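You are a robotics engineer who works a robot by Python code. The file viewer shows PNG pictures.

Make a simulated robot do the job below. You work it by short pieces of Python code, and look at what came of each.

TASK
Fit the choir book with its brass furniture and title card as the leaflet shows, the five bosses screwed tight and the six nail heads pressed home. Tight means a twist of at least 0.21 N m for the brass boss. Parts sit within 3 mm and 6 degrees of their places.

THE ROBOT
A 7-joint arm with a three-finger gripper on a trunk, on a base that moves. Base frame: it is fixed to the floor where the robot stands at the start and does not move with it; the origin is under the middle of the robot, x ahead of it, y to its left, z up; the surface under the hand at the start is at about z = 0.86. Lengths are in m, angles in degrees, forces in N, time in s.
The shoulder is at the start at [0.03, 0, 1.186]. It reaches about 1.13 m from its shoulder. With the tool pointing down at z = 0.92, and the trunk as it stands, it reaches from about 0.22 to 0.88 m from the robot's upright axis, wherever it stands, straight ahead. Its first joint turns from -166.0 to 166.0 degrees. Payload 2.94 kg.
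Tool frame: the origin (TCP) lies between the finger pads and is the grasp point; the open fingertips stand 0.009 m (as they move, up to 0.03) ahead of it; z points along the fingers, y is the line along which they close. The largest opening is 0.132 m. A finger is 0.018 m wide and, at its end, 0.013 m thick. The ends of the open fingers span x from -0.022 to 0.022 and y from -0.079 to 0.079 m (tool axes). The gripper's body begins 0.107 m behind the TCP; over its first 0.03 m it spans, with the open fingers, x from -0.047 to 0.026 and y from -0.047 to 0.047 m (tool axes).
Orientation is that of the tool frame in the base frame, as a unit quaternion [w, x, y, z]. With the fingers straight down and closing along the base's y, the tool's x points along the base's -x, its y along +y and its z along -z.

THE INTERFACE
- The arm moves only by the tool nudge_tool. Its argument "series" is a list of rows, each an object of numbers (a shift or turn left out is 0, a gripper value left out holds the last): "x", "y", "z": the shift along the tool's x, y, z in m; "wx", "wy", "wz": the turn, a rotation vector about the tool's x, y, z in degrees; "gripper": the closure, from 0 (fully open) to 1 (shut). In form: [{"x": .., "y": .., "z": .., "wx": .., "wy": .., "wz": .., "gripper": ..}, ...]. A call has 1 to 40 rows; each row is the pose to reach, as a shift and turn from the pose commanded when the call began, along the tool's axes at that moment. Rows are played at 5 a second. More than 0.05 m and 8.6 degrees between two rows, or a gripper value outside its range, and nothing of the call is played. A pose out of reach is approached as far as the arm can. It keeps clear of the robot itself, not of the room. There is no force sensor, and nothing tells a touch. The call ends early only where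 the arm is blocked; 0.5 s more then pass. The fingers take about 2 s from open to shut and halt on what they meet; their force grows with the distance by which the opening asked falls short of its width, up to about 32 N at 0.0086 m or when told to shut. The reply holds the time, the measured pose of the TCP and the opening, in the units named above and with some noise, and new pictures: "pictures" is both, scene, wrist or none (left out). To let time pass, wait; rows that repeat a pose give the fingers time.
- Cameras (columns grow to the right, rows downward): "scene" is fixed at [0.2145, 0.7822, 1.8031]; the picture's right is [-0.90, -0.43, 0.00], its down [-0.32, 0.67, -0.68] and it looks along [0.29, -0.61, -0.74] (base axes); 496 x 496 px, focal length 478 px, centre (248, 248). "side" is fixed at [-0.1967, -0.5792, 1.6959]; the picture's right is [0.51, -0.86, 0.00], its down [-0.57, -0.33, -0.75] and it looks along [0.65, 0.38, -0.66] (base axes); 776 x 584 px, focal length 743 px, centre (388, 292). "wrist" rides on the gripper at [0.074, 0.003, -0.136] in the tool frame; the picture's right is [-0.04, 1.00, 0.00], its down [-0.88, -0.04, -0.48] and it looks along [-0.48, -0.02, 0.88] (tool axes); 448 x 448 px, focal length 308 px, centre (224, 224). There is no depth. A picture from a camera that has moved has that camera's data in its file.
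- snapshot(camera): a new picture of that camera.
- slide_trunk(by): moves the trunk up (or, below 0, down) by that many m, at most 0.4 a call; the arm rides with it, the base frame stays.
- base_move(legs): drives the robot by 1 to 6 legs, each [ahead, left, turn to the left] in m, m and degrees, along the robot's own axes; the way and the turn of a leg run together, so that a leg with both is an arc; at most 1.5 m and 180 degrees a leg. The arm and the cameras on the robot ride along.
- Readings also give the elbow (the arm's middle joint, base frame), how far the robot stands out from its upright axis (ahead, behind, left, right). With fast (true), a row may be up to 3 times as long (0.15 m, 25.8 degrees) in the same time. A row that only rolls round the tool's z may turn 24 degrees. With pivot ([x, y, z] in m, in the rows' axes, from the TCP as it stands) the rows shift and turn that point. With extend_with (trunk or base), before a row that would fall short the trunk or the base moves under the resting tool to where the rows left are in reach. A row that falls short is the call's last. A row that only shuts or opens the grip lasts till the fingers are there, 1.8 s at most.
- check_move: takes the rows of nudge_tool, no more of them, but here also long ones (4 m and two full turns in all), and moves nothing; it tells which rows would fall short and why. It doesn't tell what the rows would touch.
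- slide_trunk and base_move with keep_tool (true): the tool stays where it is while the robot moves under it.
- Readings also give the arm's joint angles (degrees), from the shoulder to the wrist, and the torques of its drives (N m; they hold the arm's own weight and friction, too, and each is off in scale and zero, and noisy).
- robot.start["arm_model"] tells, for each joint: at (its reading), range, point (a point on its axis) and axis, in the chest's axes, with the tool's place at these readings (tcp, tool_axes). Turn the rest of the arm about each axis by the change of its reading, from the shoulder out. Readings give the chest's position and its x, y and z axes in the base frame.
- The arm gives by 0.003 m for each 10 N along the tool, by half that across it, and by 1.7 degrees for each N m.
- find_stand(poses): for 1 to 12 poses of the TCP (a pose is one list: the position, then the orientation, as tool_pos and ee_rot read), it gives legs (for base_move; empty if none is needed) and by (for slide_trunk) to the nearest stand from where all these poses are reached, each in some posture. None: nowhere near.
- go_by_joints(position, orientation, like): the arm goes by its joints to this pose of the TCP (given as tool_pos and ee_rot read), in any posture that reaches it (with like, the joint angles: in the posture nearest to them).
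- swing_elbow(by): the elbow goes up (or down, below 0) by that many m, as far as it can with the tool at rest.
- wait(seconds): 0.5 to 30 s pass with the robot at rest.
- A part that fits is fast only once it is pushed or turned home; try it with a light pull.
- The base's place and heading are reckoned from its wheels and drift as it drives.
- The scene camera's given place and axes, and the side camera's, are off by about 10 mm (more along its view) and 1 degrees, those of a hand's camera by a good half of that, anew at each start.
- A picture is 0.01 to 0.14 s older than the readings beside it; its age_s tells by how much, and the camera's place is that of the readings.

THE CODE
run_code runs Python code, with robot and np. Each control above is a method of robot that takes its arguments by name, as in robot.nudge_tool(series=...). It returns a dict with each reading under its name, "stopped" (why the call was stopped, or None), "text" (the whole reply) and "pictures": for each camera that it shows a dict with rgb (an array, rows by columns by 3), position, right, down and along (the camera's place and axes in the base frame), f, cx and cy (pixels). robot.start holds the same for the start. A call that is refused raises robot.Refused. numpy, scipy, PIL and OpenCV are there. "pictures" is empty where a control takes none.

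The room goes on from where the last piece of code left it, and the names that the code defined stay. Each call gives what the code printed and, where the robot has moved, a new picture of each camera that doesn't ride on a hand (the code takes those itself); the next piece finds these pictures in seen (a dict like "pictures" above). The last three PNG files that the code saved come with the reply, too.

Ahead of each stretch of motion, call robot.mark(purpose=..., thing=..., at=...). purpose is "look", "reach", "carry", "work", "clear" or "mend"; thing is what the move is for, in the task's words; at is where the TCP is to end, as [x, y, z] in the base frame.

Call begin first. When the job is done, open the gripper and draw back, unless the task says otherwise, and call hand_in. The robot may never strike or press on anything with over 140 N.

Request:
begin()

```text
The code runs in /workdir/runs/start0.
time: 0.0
tool_pos: [0.4982, -0.2277, 1.2219]
ee_rot: [-0.001, 0.0, 1.0, 0.0]
grip_width: 0.1319
joint angles: [26.3, 2.7, 14.9, 94.4, 0.1, 67.8, -26.3]
joint torques: [0.95, -16.73, -23.74, -10.63, 0.05, 0.19, -0.04]
elbow: [0.135, -0.0513, 1.6119]
trunk travel left (down, up): [-0.25, 0.29]
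robot x, y, heading: [-0.0022, -0.003, -0.3]
stands out: [0.557, 0.27, 0.273, 0.318]
chest position: [0.0041, -0.0006, 1.1846]
chest axes: [[1.0, 0.0, -0.0035], [0.0, 1.0, 0.0005], [0.0035, -0.0005, 1.0]]
at 0 s; pictures: scene, side
```

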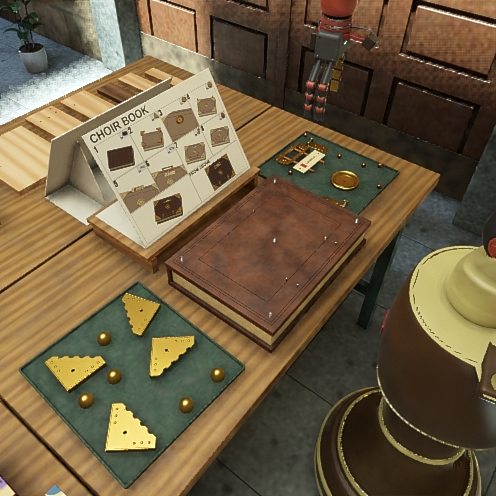

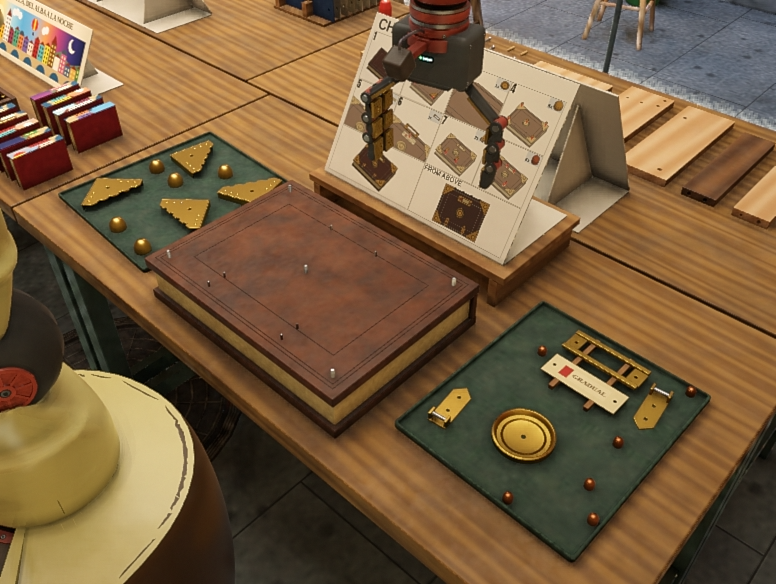

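```python
import numpy as np, cv2, json
from PIL import Image
print(robot.start.keys())
print({k:v for k,v in robot.start.items() if k not in ('pictures',)})
def save(rgb,name,scale=1,crop=None):
    a=np.asarray(rgb)
    if crop is not None:
        x0,y0,x1,y1=crop; a=a[y0:y1,x0:x1]
    if scale!=1: a=cv2.resize(a,None,fx=scale,fy=scale,interpolation=cv2.INTER_CUBIC)
    Image.fromarray(a.astype(np.uint8)).save(name)
sc=robot.snapshot(camera='scene'); sd=robot.snapshot(camera='side'); wr=robot.snapshot(camera='wrist')
print(wr['text'])
for r in (sc,sd,wr):
    for k,p in r['pictures'].items(): print(k,{a:b for a,b in p.items() if a!='rgb'})
save(sc['pictures']['scene']['rgb'],'a.png',5,(70,60,270,260))
save(sd['pictures']['side']['rgb'],'b.png',4,(320,0,590,280))
save(wr['pictures']['wrist']['rgb'],'c.png',2)
```

```text
dict_keys(['stopped', 'text', 'time', 'tool_pos', 'ee_rot', 'grip_width', 'joint angles', 'joint torques', 'elbow', 'trunk travel left (down, up)', 'robot x, y, heading', 'stands out', 'chest position', 'chest axes', 'pictures', 'arm_model'])
{'stopped': None, 'text': 'time: 0.0\ntool_pos: [0.4982, -0.2277, 1.2219]\nee_rot: [-0.001, 0.0, 1.0, 0.0]\ngrip_width: 0.1319\njoint angles: [26.3, 2.7, 14.9, 94.4, 0.1, 67.8, -26.3]\njoint torques: [0.95, -16.73, -23.74, -10.63, 0.05, 0.19, -0.04]\nelbow: [0.135, -0.0513, 1.6119]\ntrunk travel left (down, up): [-0.25, 0.29]\nrobot x, y, heading: [-0.0022, -0.003, -0.3]\nstands out: [0.557, 0.27, 0.273, 0.318]\nchest position: [0.0041, -0.0006, 1.1846]\nchest axes: [[1.0, 0.0, -0.0035], [0.0, 1.0, 0.0005], [0.0035, -0.0005, 1.0]]', 'time': 0.0, 'tool_pos': [0.4982, -0.2277, 1.2219], 'ee_rot': [-0.001, 0.0, 1.0, 0.0], 'grip_width': 0.1319, 'joint angles': [26.3, 2.7, 14.9, 94.4, 0.1, 67.8, -26.3], 'joint torques':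 [0.95, -16.73, -23.74, -10.63, 0.05, 0.19, -0.04], 'elbow': [0.135, -0.0513, 1.6119], 'trunk travel left (down, up)': [-0.25, 0.29], 'robot x, y, heading': [-0.0022, -0.003, -0.3], 'stands out': [0.557, 0.27, 0.273, 0.318], 'chest position': [0.0041, -0.0006, 1.1846], 'chest axes': [[1.0, 0.0, -0.0035], [0.0, 1.0, 0.0005], [0.0035, -0.0005, 1.0]], 'arm_model': {'at': [26.28, 2.72, 14.95, 94.44, 0.06, 67.76, -26.31], 'range': [[-164.0, 164.0], [-84.0, 118.0], [-26.0, 95.0], [2.0, 147.0], [-164.0, 164.0], [-115.0, 115.0], [-172.0, 172.0]], 'point': [[0.0265, 0.0005, -0.1768], [0.0259, 0.0006, 0.0012], [0.0346, -0.004, 0.2245], [0.1303, -0.0515, 0.4253], [0.2541, -0.1126, 0.4146], [0.4876, -0.2278, 0.3098], [0.488, -0.2278, 0.2398]], 'axis': [[0.0035, -0.0005, -1.0], [0.4428, 0.8966, 0.0011], [0.4428, 0.8966, 0.0011], [0.4428, 0.8966, 0.0011], [0.832, -0.4104, -0.3733], [0.4431, 0.8964, 0.0021], [0.006, -0.0007, -1.0]], 'slides': [False, False, False, False, False, False, False], 'tcp': [0.4892, -0.228, 0.0418], 'tool_axes': [[-1.0, 0.0, -0.006], [0.0, 1.0, -0.0007], [0.006, -0.0007, -1.0]]}}
taken
scene {'position': array([0.2145, 0.7822, 1.8031]), 'right': array([-0.9019, -0.4319,  0.    ]), 'down': array([-0.3186,  0.6653, -0.6752]), 'along': array([ 0.2916, -0.6089, -0.7377]), 'f': 477.8, 'cx': 248.0, 'cy': 248.0, 'age_s': 0.024}
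side {'position': array([-0.1967, -0.5792,  1.6959]), 'right': array([ 0.5078, -0.8615,  0.    ]), 'down': array([-0.5676, -0.3345, -0.7523]), 'along': array([ 0.6481,  0.382 , -0.6588]), 'f': 742.8, 'cx': 388.0, 'cy': 292.0, 'age_s': 0.039}
wrist {'position': array([ 0.4251, -0.2261,  1.3592]), 'right': array([4.120e-02, 9.992e-01, 4.000e-04]), 'down': array([ 0.8797, -0.0365,  0.474 ]), 'along': array([ 0.4737, -0.0191, -0.8805]), 'f': 308.2, 'cx': 224.0, 'cy': 224.0, 'age_s': 0.018}
at 0 s; pictures: a.png, b.png, c.png
```

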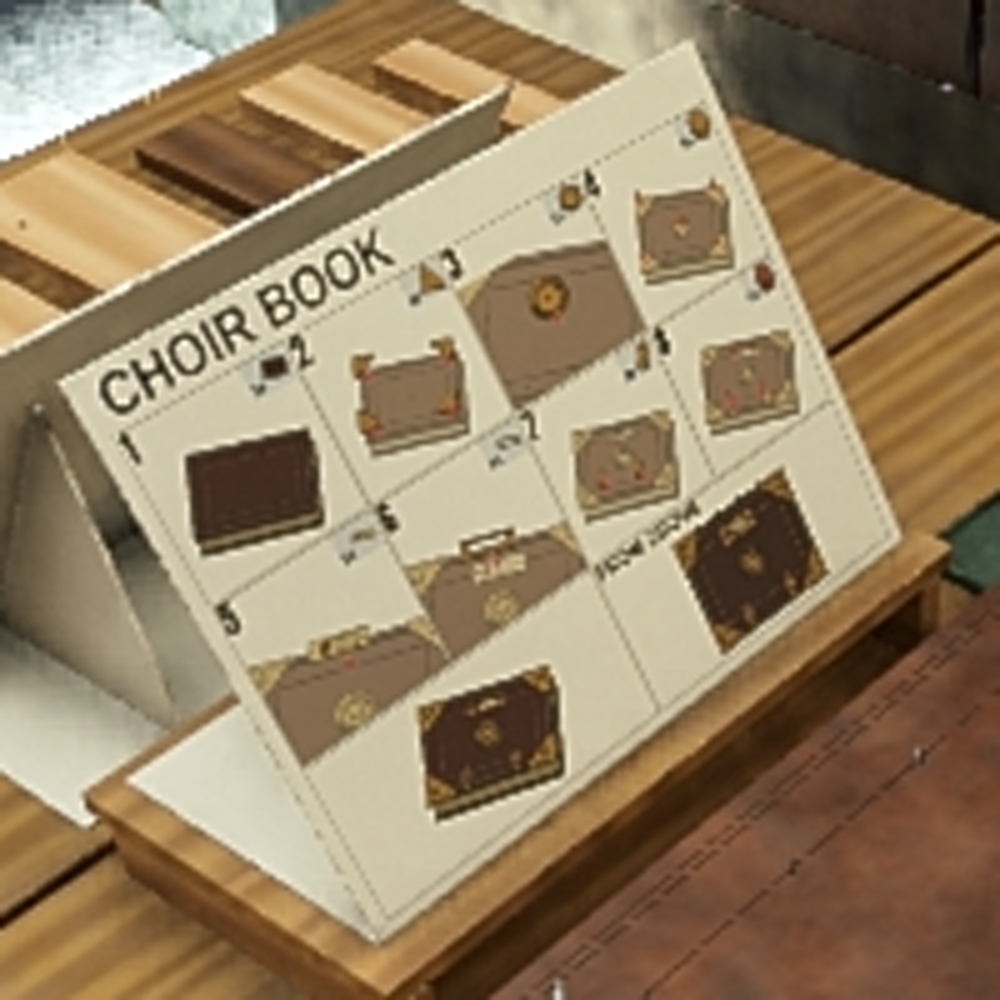

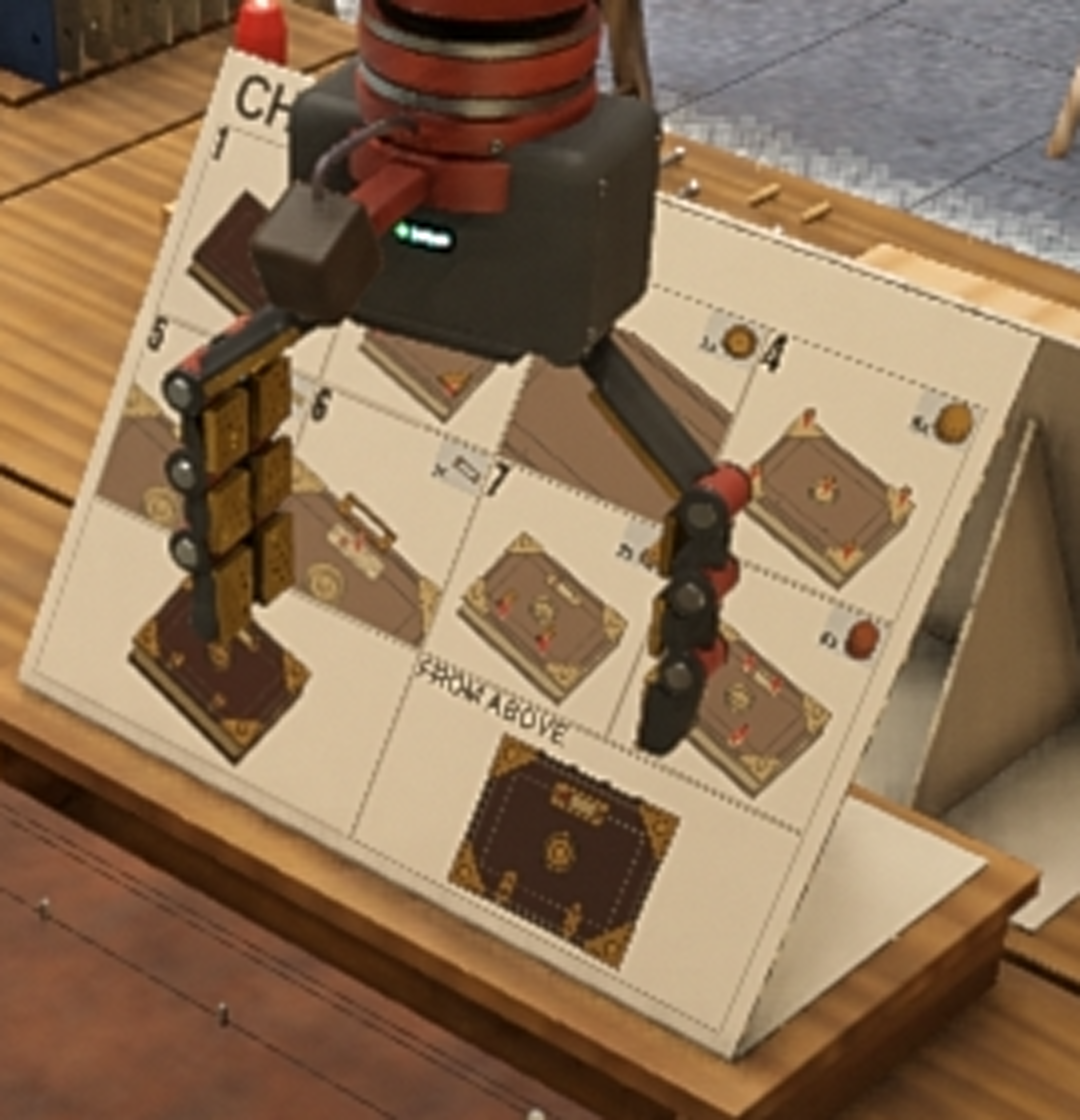

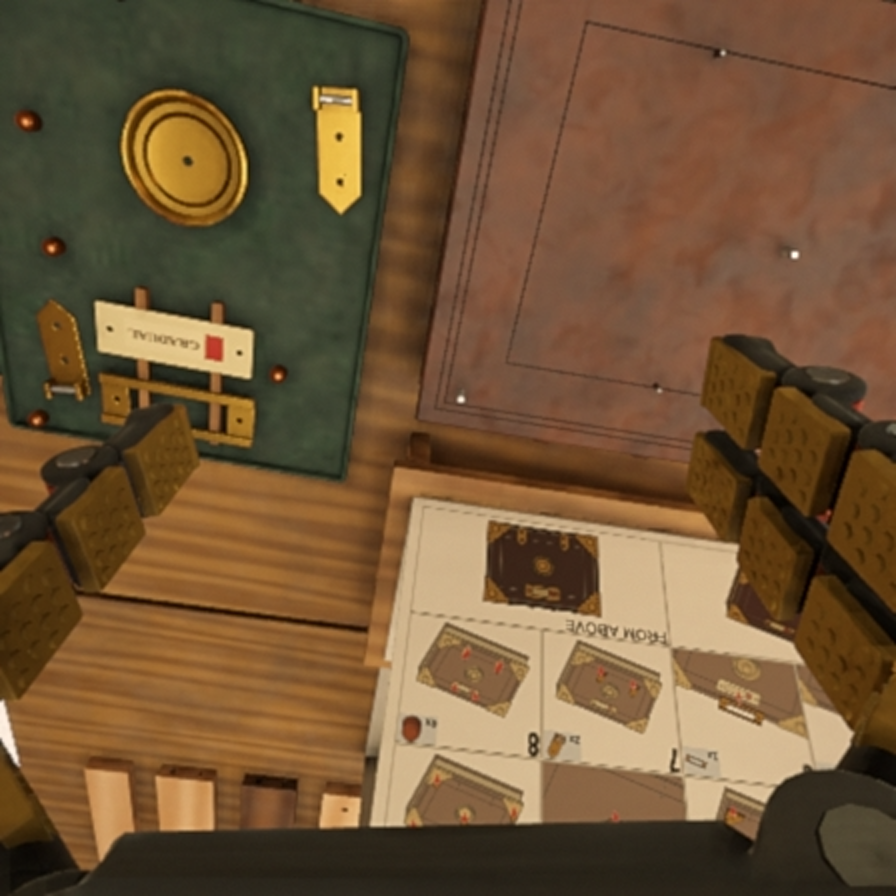

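```python
def avg(cam,n=8):
    ps=[robot.snapshot(camera=cam)['pictures'][cam] for _ in range(n)]
    p=dict(ps[-1]); p['rgb']=np.mean([q['rgb'].astype(float) for q in ps],0)
    for k in ('position','right','down','along'): p[k]=np.mean([q[k] for q in ps],0)
    return p
def save(rgb,name,scale=1,crop=None,rot=0):
    a=np.asarray(rgb).astype(np.float32)
    if crop is not None:
        x0,y0,x1,y1=crop; a=a[max(y0,0):y1,max(x0,0):x1]
    if scale!=1: a=cv2.resize(a,None,fx=scale,fy=scale,interpolation=cv2.INTER_CUBIC)
    if rot: a=np.rot90(a,rot)
    Image.fromarray(np.clip(a,0,255).astype(np.uint8)).save(name)
import time
t=time.time()
SC0=avg('scene'); SD0=avg('side'); W0=avg('wrist')
print(time.time()-t)
save(W0['rgb'],'a.png',5,(180,240,448,420),2)
save(SD0['rgb'],'b.png',4,(390,290,720,570))
save(SD0['rgb'],'c.png',4,(50,120,300,280))
```

```text
9.602104663848877
at 0 s; pictures: a.png, b.png, c.png
```

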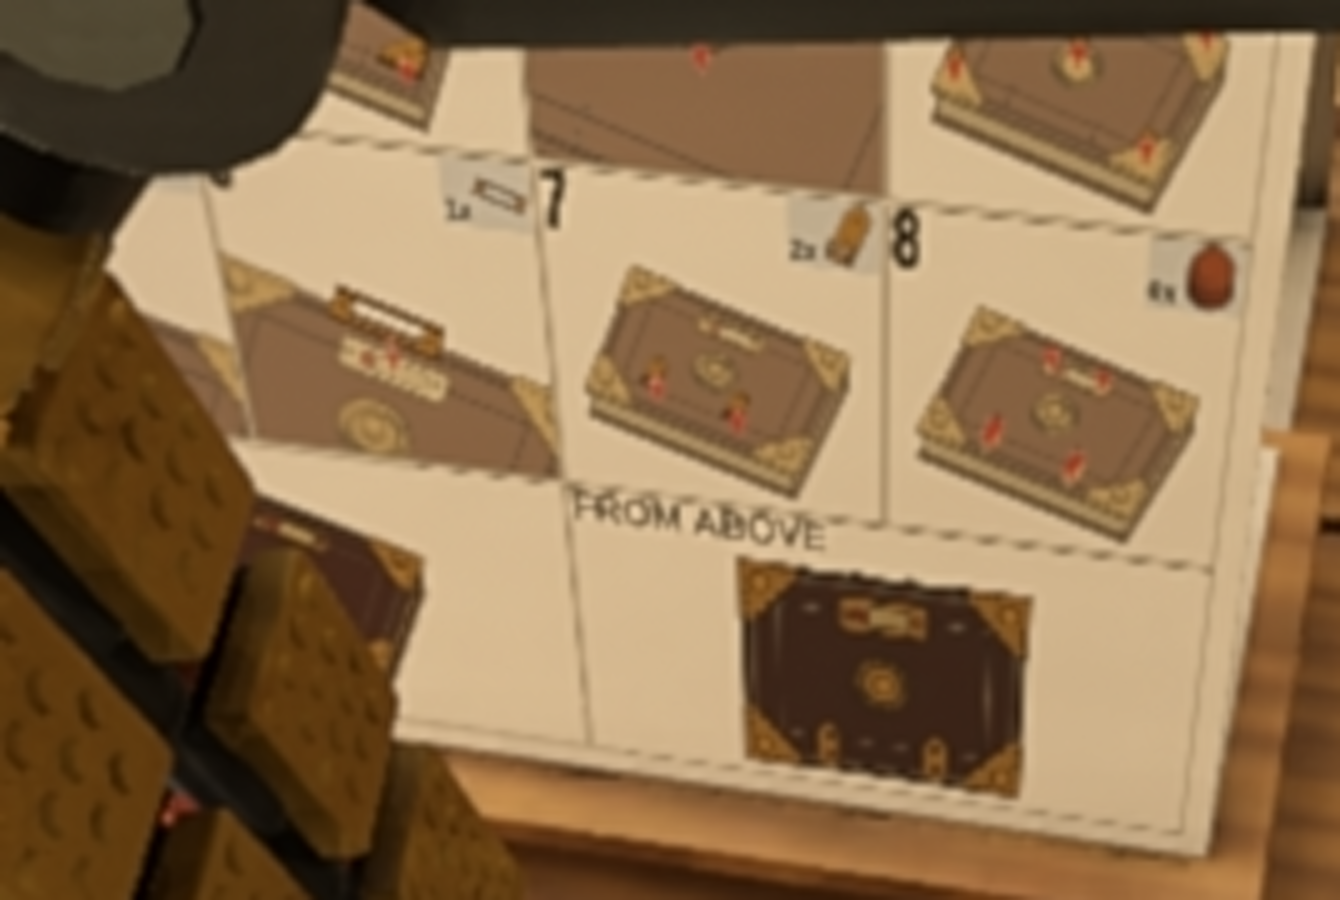

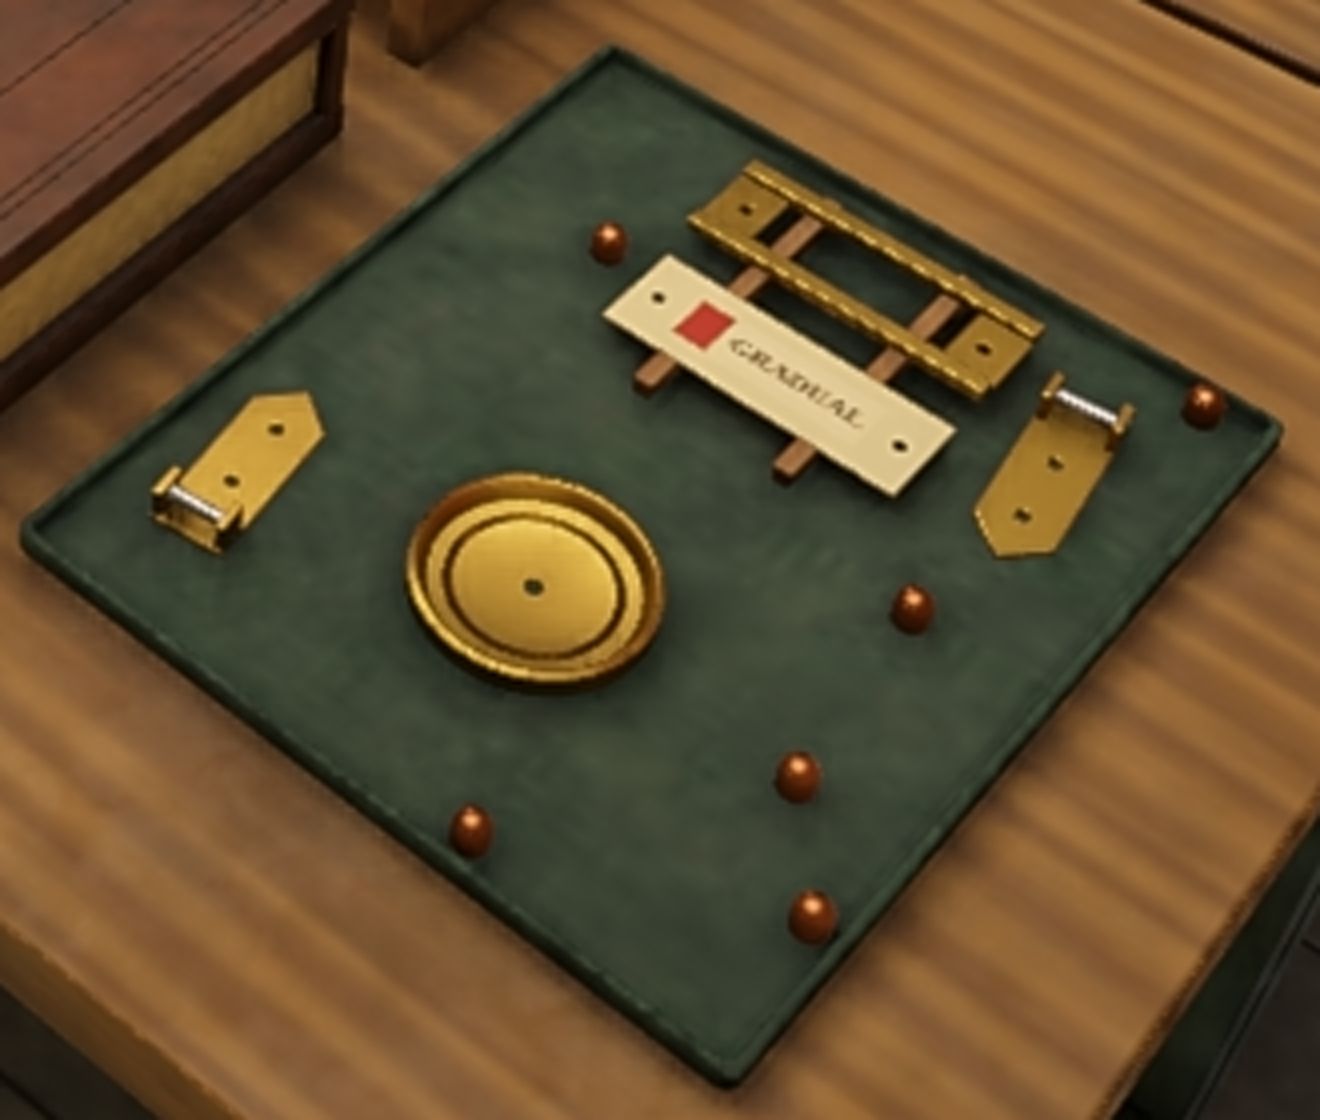

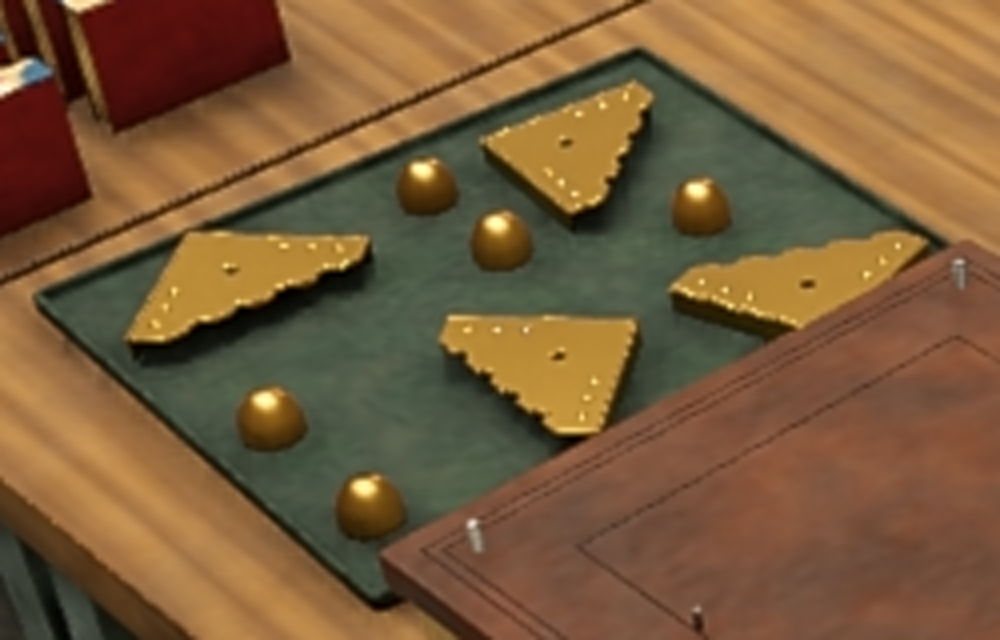

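```python
save(SD0['rgb'],'a.png',4,(135,170,490,445))
save(SC0['rgb'],'b.png',5,(10,275,255,495))
save(SC0['rgb'],'c.png',5,(160,125,410,355))
```

```text
at 0 s; pictures: a.png, b.png, c.png
```

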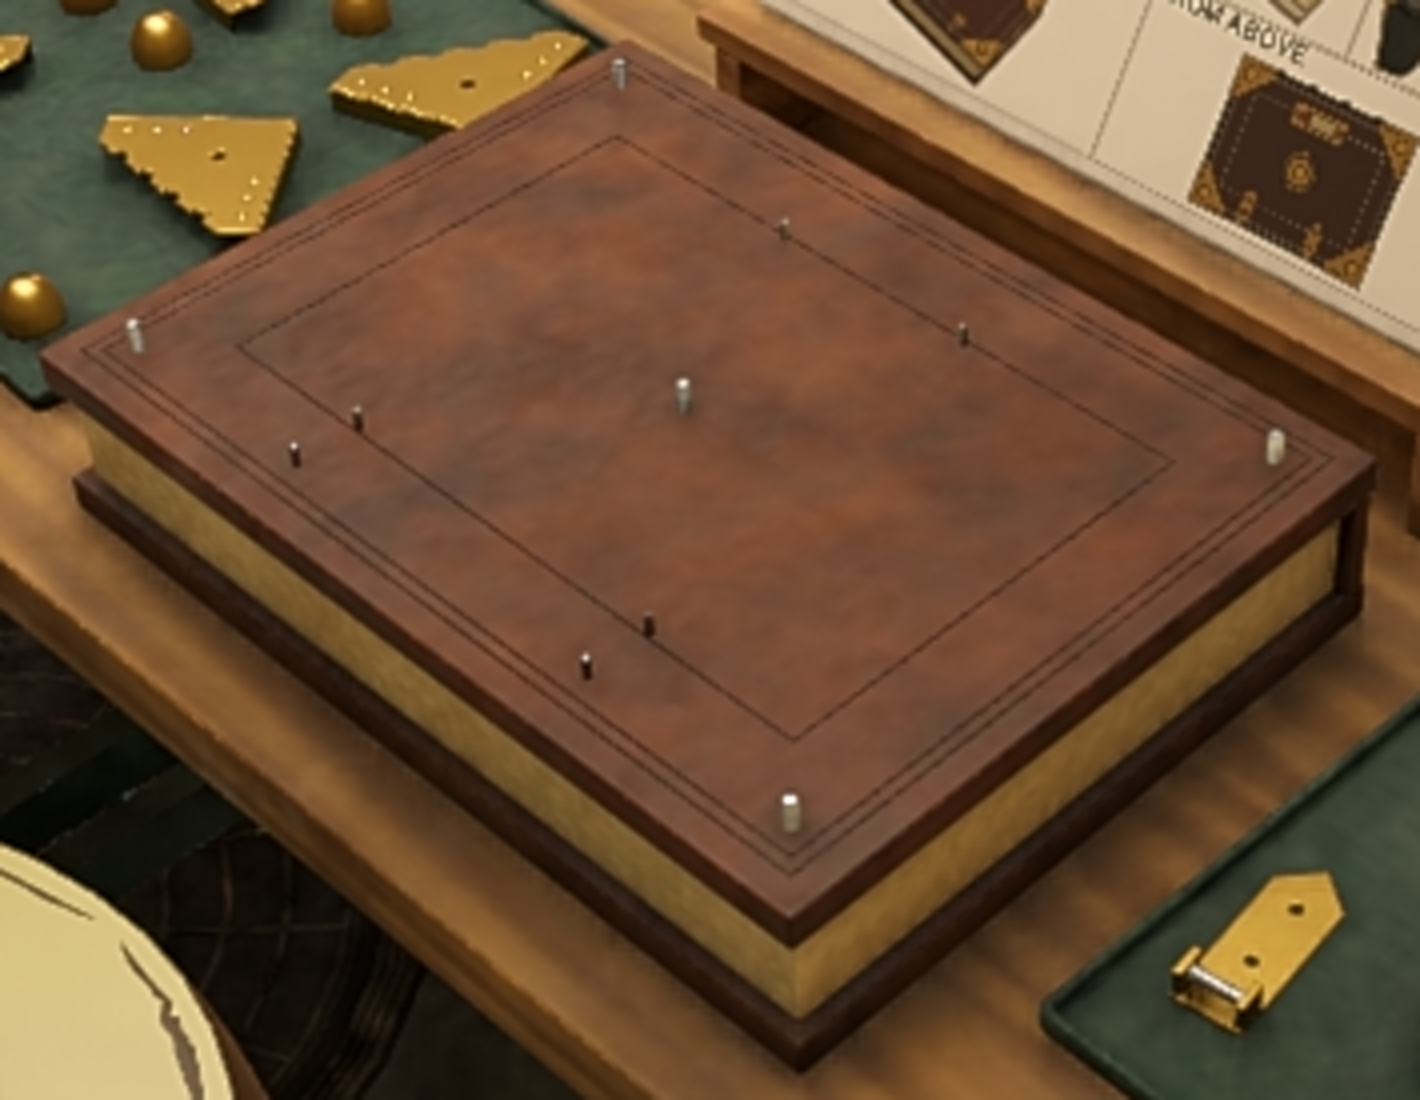

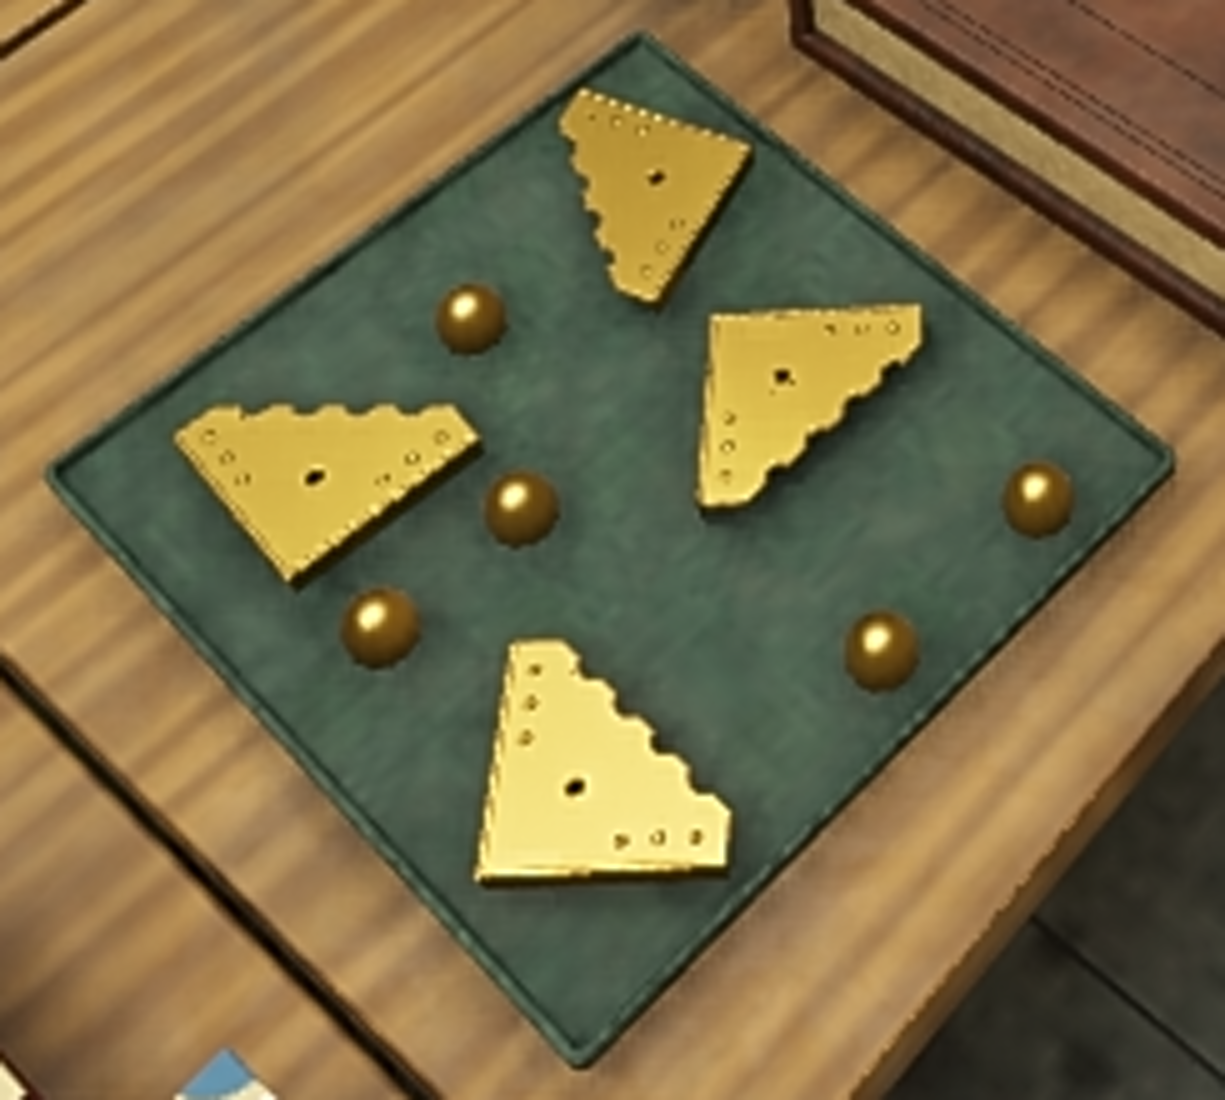

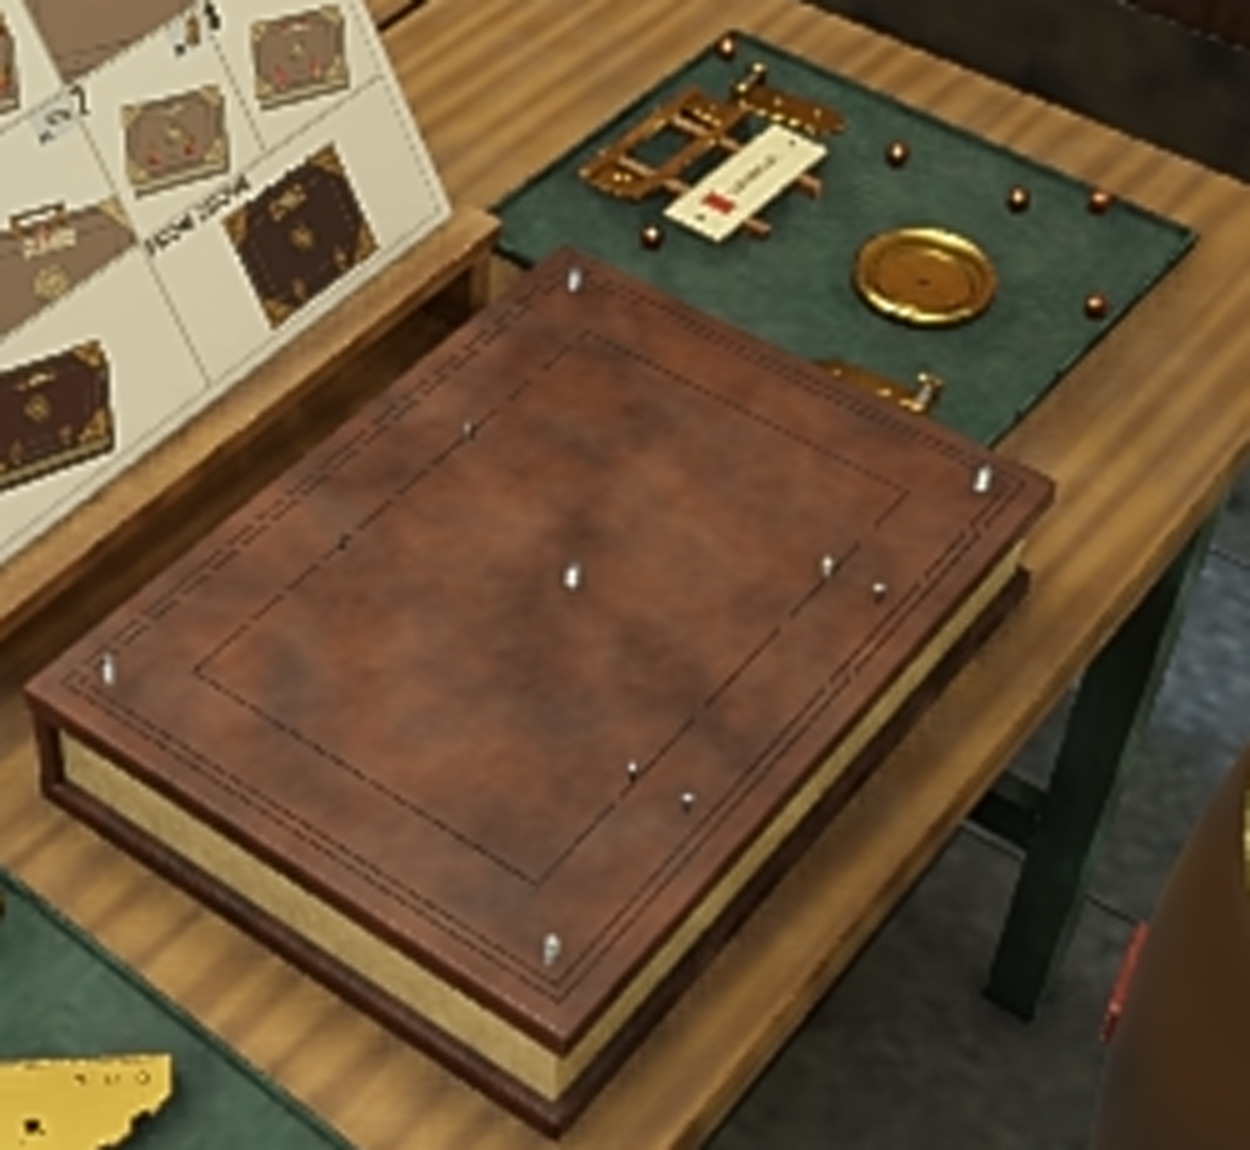

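```python
from scipy.spatial.transform import Rotation as Rot
from scipy.optimize import least_squares
def camR(p):
    M=np.array([p['right'],p['down'],p['along']],float).T
    u,s,vt=np.linalg.svd(M); return u@vt
def proj(p,X):
    X=np.asarray(X,float); q=(X-p['position'])@camR(p)
    return np.stack([p['cx']+p['f']*q[...,0]/q[...,2],p['cy']+p['f']*q[...,1]/q[...,2]],-1)
def ray(p,uv):
    d=camR(p)@np.array([(uv[0]-p['cx'])/p['f'],(uv[1]-p['cy'])/p['f'],1.]); return d/np.linalg.norm(d)
def onz(p,uv,z):
    d=ray(p,uv); return p['position']+d*(z-p['position'][2])/d[2]
def tri(obs):
    A=np.zeros((3,3));b=np.zeros(3)
    for p,uv in obs:
        d=ray(p,uv);M=np.eye(3)-np.outer(d,d);A+=M;b+=M@p['position']
    return np.linalg.solve(A,b)
def cv(d,s,x0,y0): return {k:(v[0]/s+x0,v[1]/s+y0) for k,v in d.items()}
oSD=cv(dict(sFL=(620,64),sNL=(134,324),sC=(683,384),sFR=(1277,435),sNR=(791,800),
 pTL=(784,222),pTR=(963,327),pLi=(357,410),pLo=(294,446),pRi=(648,617),pRo=(586,657),
 bFL=(627,40),bNL=(40,357),bNR=(793,918),bFR=(1377,461),iFL=(616,136),iNL=(238,347),iNR=(793,740),iFR=(1173,462),uNR=(801,1072)),4,135,170)
oSD.update(cv(dict(tRfl=(612,47),tRfr=(1280,428),tRnr=(730,1075),tRnl=(24,528),dish=(534,587),cardL=(658,297),cardR=(899,445),frL=(746,209),frR=(984,348),
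 k1a=(276,429),k1b=(231,481),k2a=(1022,515),k2b=(1055,463),n1=(608,243),n2=(1204,405),n3=(913,608),n4=(798,776),n5=(812,915),n6=(471,830)),4,390,290))
oSD.update(cv(dict(tLfl=(638,50),tLnl=(37,297),tLnr=(378,598),hA=(807,284),hB=(559,355),hC=(566,142),hD=(231,268),B1=(701,208),B2=(501,241),B3=(427,187),B4=(271,420),B5=(371,507),
 cB=(638,319),cC=(481,142),cD=(188,231)),4,50,120))
oSC=cv(dict(sFL=(108,660),sNL=(551,940),sC=(572,568),sFR=(574,271),sNR=(984,471),pTL=(343,538),pTR=(468,426),pLi=(632,766),pLo=(687,797),pRi=(827,562),pRo=(879,587),
 bFL=(24,692),bNL=(567,1040),bNR=(1056,485),bFR=(567,246),iFL=(194,670),iNL=(537,885),iNR=(908,492),iFR=(585,333),
 tRfr=(735,32),tRnr=(1195,234),dish=(925,281),cardL=(702,217),cardR=(792,143),n1=(652,237),n2=(727,47),n3=(897,154),n4=(1018,199),n5=(1099,202),n6=(1096,305)),5,160,125)
oSC.update(cv(dict(tLfl=(48,474),tLnl=(580,1060),tLnr=(1172,458),tLfr=(641,34),hA=(657,177),hB=(782,376),hC=(315,477),hD=(574,787),B1=(471,319),B2=(521,509),B3=(380,628),B4=(882,651),B5=(1038,499),
 cA=(751,147),cB=(712,316),cC=(291,579),cD=(477,876)),5,10,275))
oW0=cv(dict(sFR=(461,398),sC=(795,254),pTR=(658,387),pRi=(723,52),iFR=(507,362),iNR=(587,21),bFR=(418,419),dish=(188,161),cardL=(239,353),cardR=(109,329),frL=(239,421),frR=(119,399),k1a=(340,182),k1b=(339,137),k2a=(57,326),k2b=(64,360),n1=(278,374),n2=(37,418),n3=(52,246),n4=(28,121),tRfl=(345,478),tRnl=(407,31)),2,0,0)
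def adj(p,x):
    q=dict(p);R=Rot.from_rotvec(x[3:6]).as_matrix()@camR(p)
    q['position']=p['position']+x[:3];q['right'],q['down'],q['along']=R.T;return q
cams=[SD0,SC0,W0];obs=[oSD,oSC,oW0]
names=[k for k in set().union(*obs) if sum(k in o for o in obs)>=2];names.sort()
X0=np.array([tri([(c,o[k]) for c,o in zip(cams,obs) if k in o]) for k in names])
top=[i for i,k in enumerate(names) if k[0] in 'bi']
def res(x):
    cs=[adj(c,x[6*i:6*i+6]) for i,c in enumerate(cams)];X=x[18:].reshape(-1,3);r=[]
    for c,o in zip(cs,obs):
        idx=[i for i,k in enumerate(names) if k in o]
        r.append(((proj(c,X[idx])-np.array([o[names[i]] for i in idx]))/0.4).ravel())
    for i,s in enumerate((1,1,.55)):
        r.append(x[6*i:6*i+3]/(0.008*s));r.append(x[6*i+3:6*i+6]/(np.radians(.7)*s))
    r.append((X[top,2]-X[top,2].mean())/0.0003)
    return np.concatenate(r)
s=least_squares(res,np.r_[np.zeros(18),X0.ravel()],loss='soft_l1')
print(s.cost,np.round(s.x[:18].reshape(3,6),4))
P=dict(zip(names,s.x[18:].reshape(-1,3)))
SD,SC,Wc=[adj(c,s.x[6*i:6*i+6]) for i,c in enumerate(cams)]
np.set_printoptions(precision=4,suppress=True,linewidth=160)
for k in names: print(k,P[k],[np.round(proj(c,P[k])-o[k],1).tolist() for c,o in zip((SD,SC,Wc),obs) if k in o])
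```

```text
25.799376080104913 [[-0.0076 -0.0015  0.0042 -0.002   0.0014  0.0025]
 [ 0.0057 -0.0028 -0.0045 -0.0202  0.0047  0.0034]
 [ 0.0003  0.0013  0.0001  0.0025 -0.0048  0.002 ]]
B1 [0.7597 0.382  0.8695] [[-0.1, 0.1], [-0.1, -0.1]]
B2 [0.6826 0.4488 0.8698] [[-0.2, 0.2], [-0.2, -0.2]]
B3 [0.7015 0.5178 0.8698] [[-0.1, 0.1], [-0.1, -0.2]]
B4 [0.5125 0.4358 0.8691] [[-0.1, 0.1], [-0.1, -0.1]]
B5 [0.488  0.3475 0.8688] [[-0.1, 0.1], [-0.1, -0.1]]
bFL [0.7204 0.1762 0.9399] [[-0.2, -0.2], [0.1, -0.6]]
bFR [ 0.627  -0.2547  0.94  ] [[-0.2, -0.5], [-0.5, -0.2], [-0.4, -0.4]]
bNL [0.4072 0.2419 0.9399] [[-0.1, -0.4], [0.2, -0.3]]
bNR [ 0.3159 -0.1884  0.9399] [[-0.1, -0.1], [0.0, -1.0]]
cB [0.6595 0.336  0.8756] [[0.1, -0.1], [0.1, 0.2]]
cC [0.7448 0.5186 0.8749] [[0.1, -0.1], [0.1, 0.1]]
cD [0.6011 0.583  0.877 ] [[-0.0, 0.0], [-0.0, -0.0]]
cardL [ 0.5938 -0.4037  0.8706] [[0.1, -0.1], [-0.2, -0.0], [0.1, -0.3]]
cardR [ 0.5694 -0.5054  0.8704] [[0.1, -0.1], [0.0, 0.0], [0.1, -0.1]]
dish [ 0.449  -0.4148  0.862 ] [[-0.0, -0.1], [-0.4, 0.3], [-0.2, -0.1]]
frL [ 0.6563 -0.4162  0.8705] [[0.2, -0.1], [0.1, -0.2]]
frR [ 0.6331 -0.5176  0.8682] [[-0.2, 0.2], [-0.2, 0.3]]
hA [0.7251 0.2835 0.8763] [[0.1, -0.1], [0.1, 0.2]]
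hB [0.6155 0.3479 0.8758] [[-0.1, 0.1], [-0.1, -0.1]]
hC [0.7659 0.4779 0.8764] [[0.0, -0.1], [0.0, 0.1]]
hD [0.5883 0.539  0.8768] [[0.0, -0.0], [0.0, 0.0]]
iFL [0.653  0.1319 0.9402] [[0.2, 0.4], [-0.2, 0.7]]
iFR [ 0.5848 -0.1872  0.94  ] [[0.0, 0.0], [0.0, 0.0], [0.0, 0.0]]
iNL [0.4521 0.1751 0.9401] [[0.2, 0.3], [-0.2, 0.4]]
iNR [ 0.3834 -0.1435  0.9401] [[0.1, 0.3], [-0.3, 0.2], [0.0, 0.0]]
k1a [ 0.4676 -0.3051  0.8619] [[0.1, -0.0], [0.1, -0.1]]
k1b [ 0.4377 -0.3021  0.8614] [[0.2, -0.0], [0.2, -0.1]]
k2a [ 0.5678 -0.5526  0.862 ] [[0.0, -0.0], [0.0, -0.0]]
k2b [ 0.597  -0.5561  0.8629] [[0.1, -0.1], [0.1, -0.1]]
n1 [ 0.6154 -0.3756  0.8662] [[0.3, -0.1], [0.1, 0.1], [0.2, -0.2]]
n2 [ 0.6486 -0.5957  0.8669] [[-0.0, -0.0], [0.3, 0.2], [-0.0, 0.2]]
n3 [ 0.504  -0.532   0.8662] [[-0.0, 0.0], [0.3, -0.1], [0.1, 0.1]]
n4 [ 0.4192 -0.5203  0.865 ] [[-0.0, -0.0], [0.0, 0.1], [-0.1, 0.1]]
n5 [ 0.3716 -0.5414  0.8653] [[-0.0, 0.0], [-0.0, -0.0]]
n6 [ 0.345  -0.4363  0.8657] [[0.0, -0.1], [0.1, 0.1]]
pLi [0.438  0.099  0.9498] [[0.0, -0.0], [0.0, 0.0]]
pLo [0.4082 0.1053 0.9504] [[0.0, -0.0], [0.1, 0.1]]
pRi [ 0.4017 -0.068   0.9489] [[-0.1, -0.1], [0.0, 0.1], [-0.1, 0.0]]
pRo [ 0.3725 -0.062   0.95  ] [[0.0, -0.0], [0.0, 0.0]]
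pTL [0.6275 0.0245 0.9494] [[-0.1, 0.2], [-0.2, -0.3]]
pTR [ 0.605  -0.079   0.9495] [[0.2, 0.2], [0.4, 0.0], [0.3, 0.2]]
sC [ 0.5139 -0.004   0.9526] [[-0.1, 0.0], [-0.1, -0.1], [-0.1, -0.0]]
sFL [0.6862 0.1529 0.9536] [[0.1, -0.1], [0.1, 0.2]]
sFR [ 0.6064 -0.221   0.9524] [[0.1, 0.2], [0.2, -0.1], [0.2, 0.1]]
sNL [0.4305 0.2083 0.9541] [[0.1, -0.1], [0.1, 0.1]]
sNR [ 0.3507 -0.1651  0.952 ] [[-0.1, 0.1], [-0.1, -0.1]]
tLfl [0.8748 0.524  0.8661] [[0.2, -0.3], [0.2, 0.3]]
tLnl [0.5311 0.6176 0.8658] [[0.1, -0.1], [0.1, 0.1]]
tLnr [0.4457 0.3026 0.8644] [[0.0, -0.0], [0.0, 0.0]]
tRfl [ 0.7247 -0.3326  0.8637] [[-0.6, 0.2], [-0.3, 0.7]]
tRfr [ 0.6543 -0.6225  0.864 ] [[-0.1, 0.1], [-0.1, -0.3]]
tRnl [ 0.3769 -0.2492  0.8661] [[-0.7, -0.0], [-0.4, 0.2]]
tRnr [ 0.3076 -0.5381  0.8636] [[0.0, -0.0], [0.0, 0.1]]
at 0 s; pictures: none, as the robot has not moved
```

```python
def ortho(p,cx,cy,z,half=0.06,res=0.0002,yaw=0,grid=0.01,hy=None):
    # top view: up = +x(rotated by yaw), left = +y
    hy=hy or half
    n=int(2*half/res);m=int(2*hy/res)
    a=half-(np.arange(n)+.5)*res;b=hy-(np.arange(m)+.5)*res
    A,B=np.meshgrid(a,b,indexing='ij');c,s_=np.cos(np.radians(yaw)),np.sin(np.radians(yaw))
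    X=np.stack([cx+c*A-s_*B,cy+s_*A+c*B,np.full_like(A,z)],-1)
    uv=proj(p,X)-0.5
    im=cv2.remap(np.asarray(p['rgb']).astype(np.float32),uv[...,0].astype(np.float32),uv[...,1].astype(np.float32),cv2.INTER_CUBIC)
    im=np.clip(im,0,255)
    if grid:
        for g in np.arange(-int(half/grid),int(half/grid)+1)*grid:
            for h in np.arange(-int(hy/grid),int(hy/grid)+1)*grid:
                i=int((half-g)/res);j=int((hy-h)/res)
                col=(255,0,0) if abs(g)+abs(h)<1e-9 else (0,255,255)
                im[max(i-1,0):i+1,max(j-1,0):j+1]=col
    return im
save(ortho(SC,0.65,0.44,0.876,0.2,0.0004,grid=0.02),'a.png')
save(ortho(SD,0.65,0.44,0.876,0.2,0.0004,grid=0.02),'b.png')
save(ortho(Wc,0.52,-0.44,0.866,0.2,0.0004,grid=0.02),'c.png')
bc=np.mean([P[k] for k in('sFL','sFR','sNL','sNR')],0)
d=(P['sFL']-P['sFR']+P['sNL']-P['sNR']);yaw=np.degrees(np.arctan2(d[1],d[0]))-90;print(bc,yaw)
Rb=Rot.from_euler('z',yaw,degrees=True).as_matrix()
for k in names:
    if k[0] in 'spbi': print(k,(P[k]-bc)@Rb*1000)
```

```text
[ 0.5184 -0.0062  0.9531] -12.060669975117847
bFL [159.3981 220.6171 -13.1375]
bFR [ 158.1142 -220.2826  -13.1041]
bNL [-160.614   219.4302  -13.1686]
bNR [-159.9595 -220.4542  -13.1165]
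iFL [102.6938 163.1413 -12.8933]
iFR [ 102.6996 -163.1066  -13.0384]
iNL [-102.7955  163.4154  -12.9109]
iNR [-103.402  -162.5289  -12.9257]
pLi [-100.6294   86.1158   -3.2353]
pLo [-131.1125   86.0496   -2.6936]
pRi [-101.3074  -84.7927   -4.1282]
pRo [-131.0492  -85.0425   -3.0509]
pTL [100.2167  52.8386  -3.627 ]
pTR [ 99.8618 -53.0869  -3.5872]
sC [-4.888   1.2028 -0.4207]
sFL [130.8099 190.6811   0.5555]
sFR [ 130.885  -191.6454   -0.614 ]
sNL [-130.8099  191.4077    1.0753]
sNR [-130.885  -190.4434   -1.0168]
at 0 s; pictures: a.png, b.png, c.png
```

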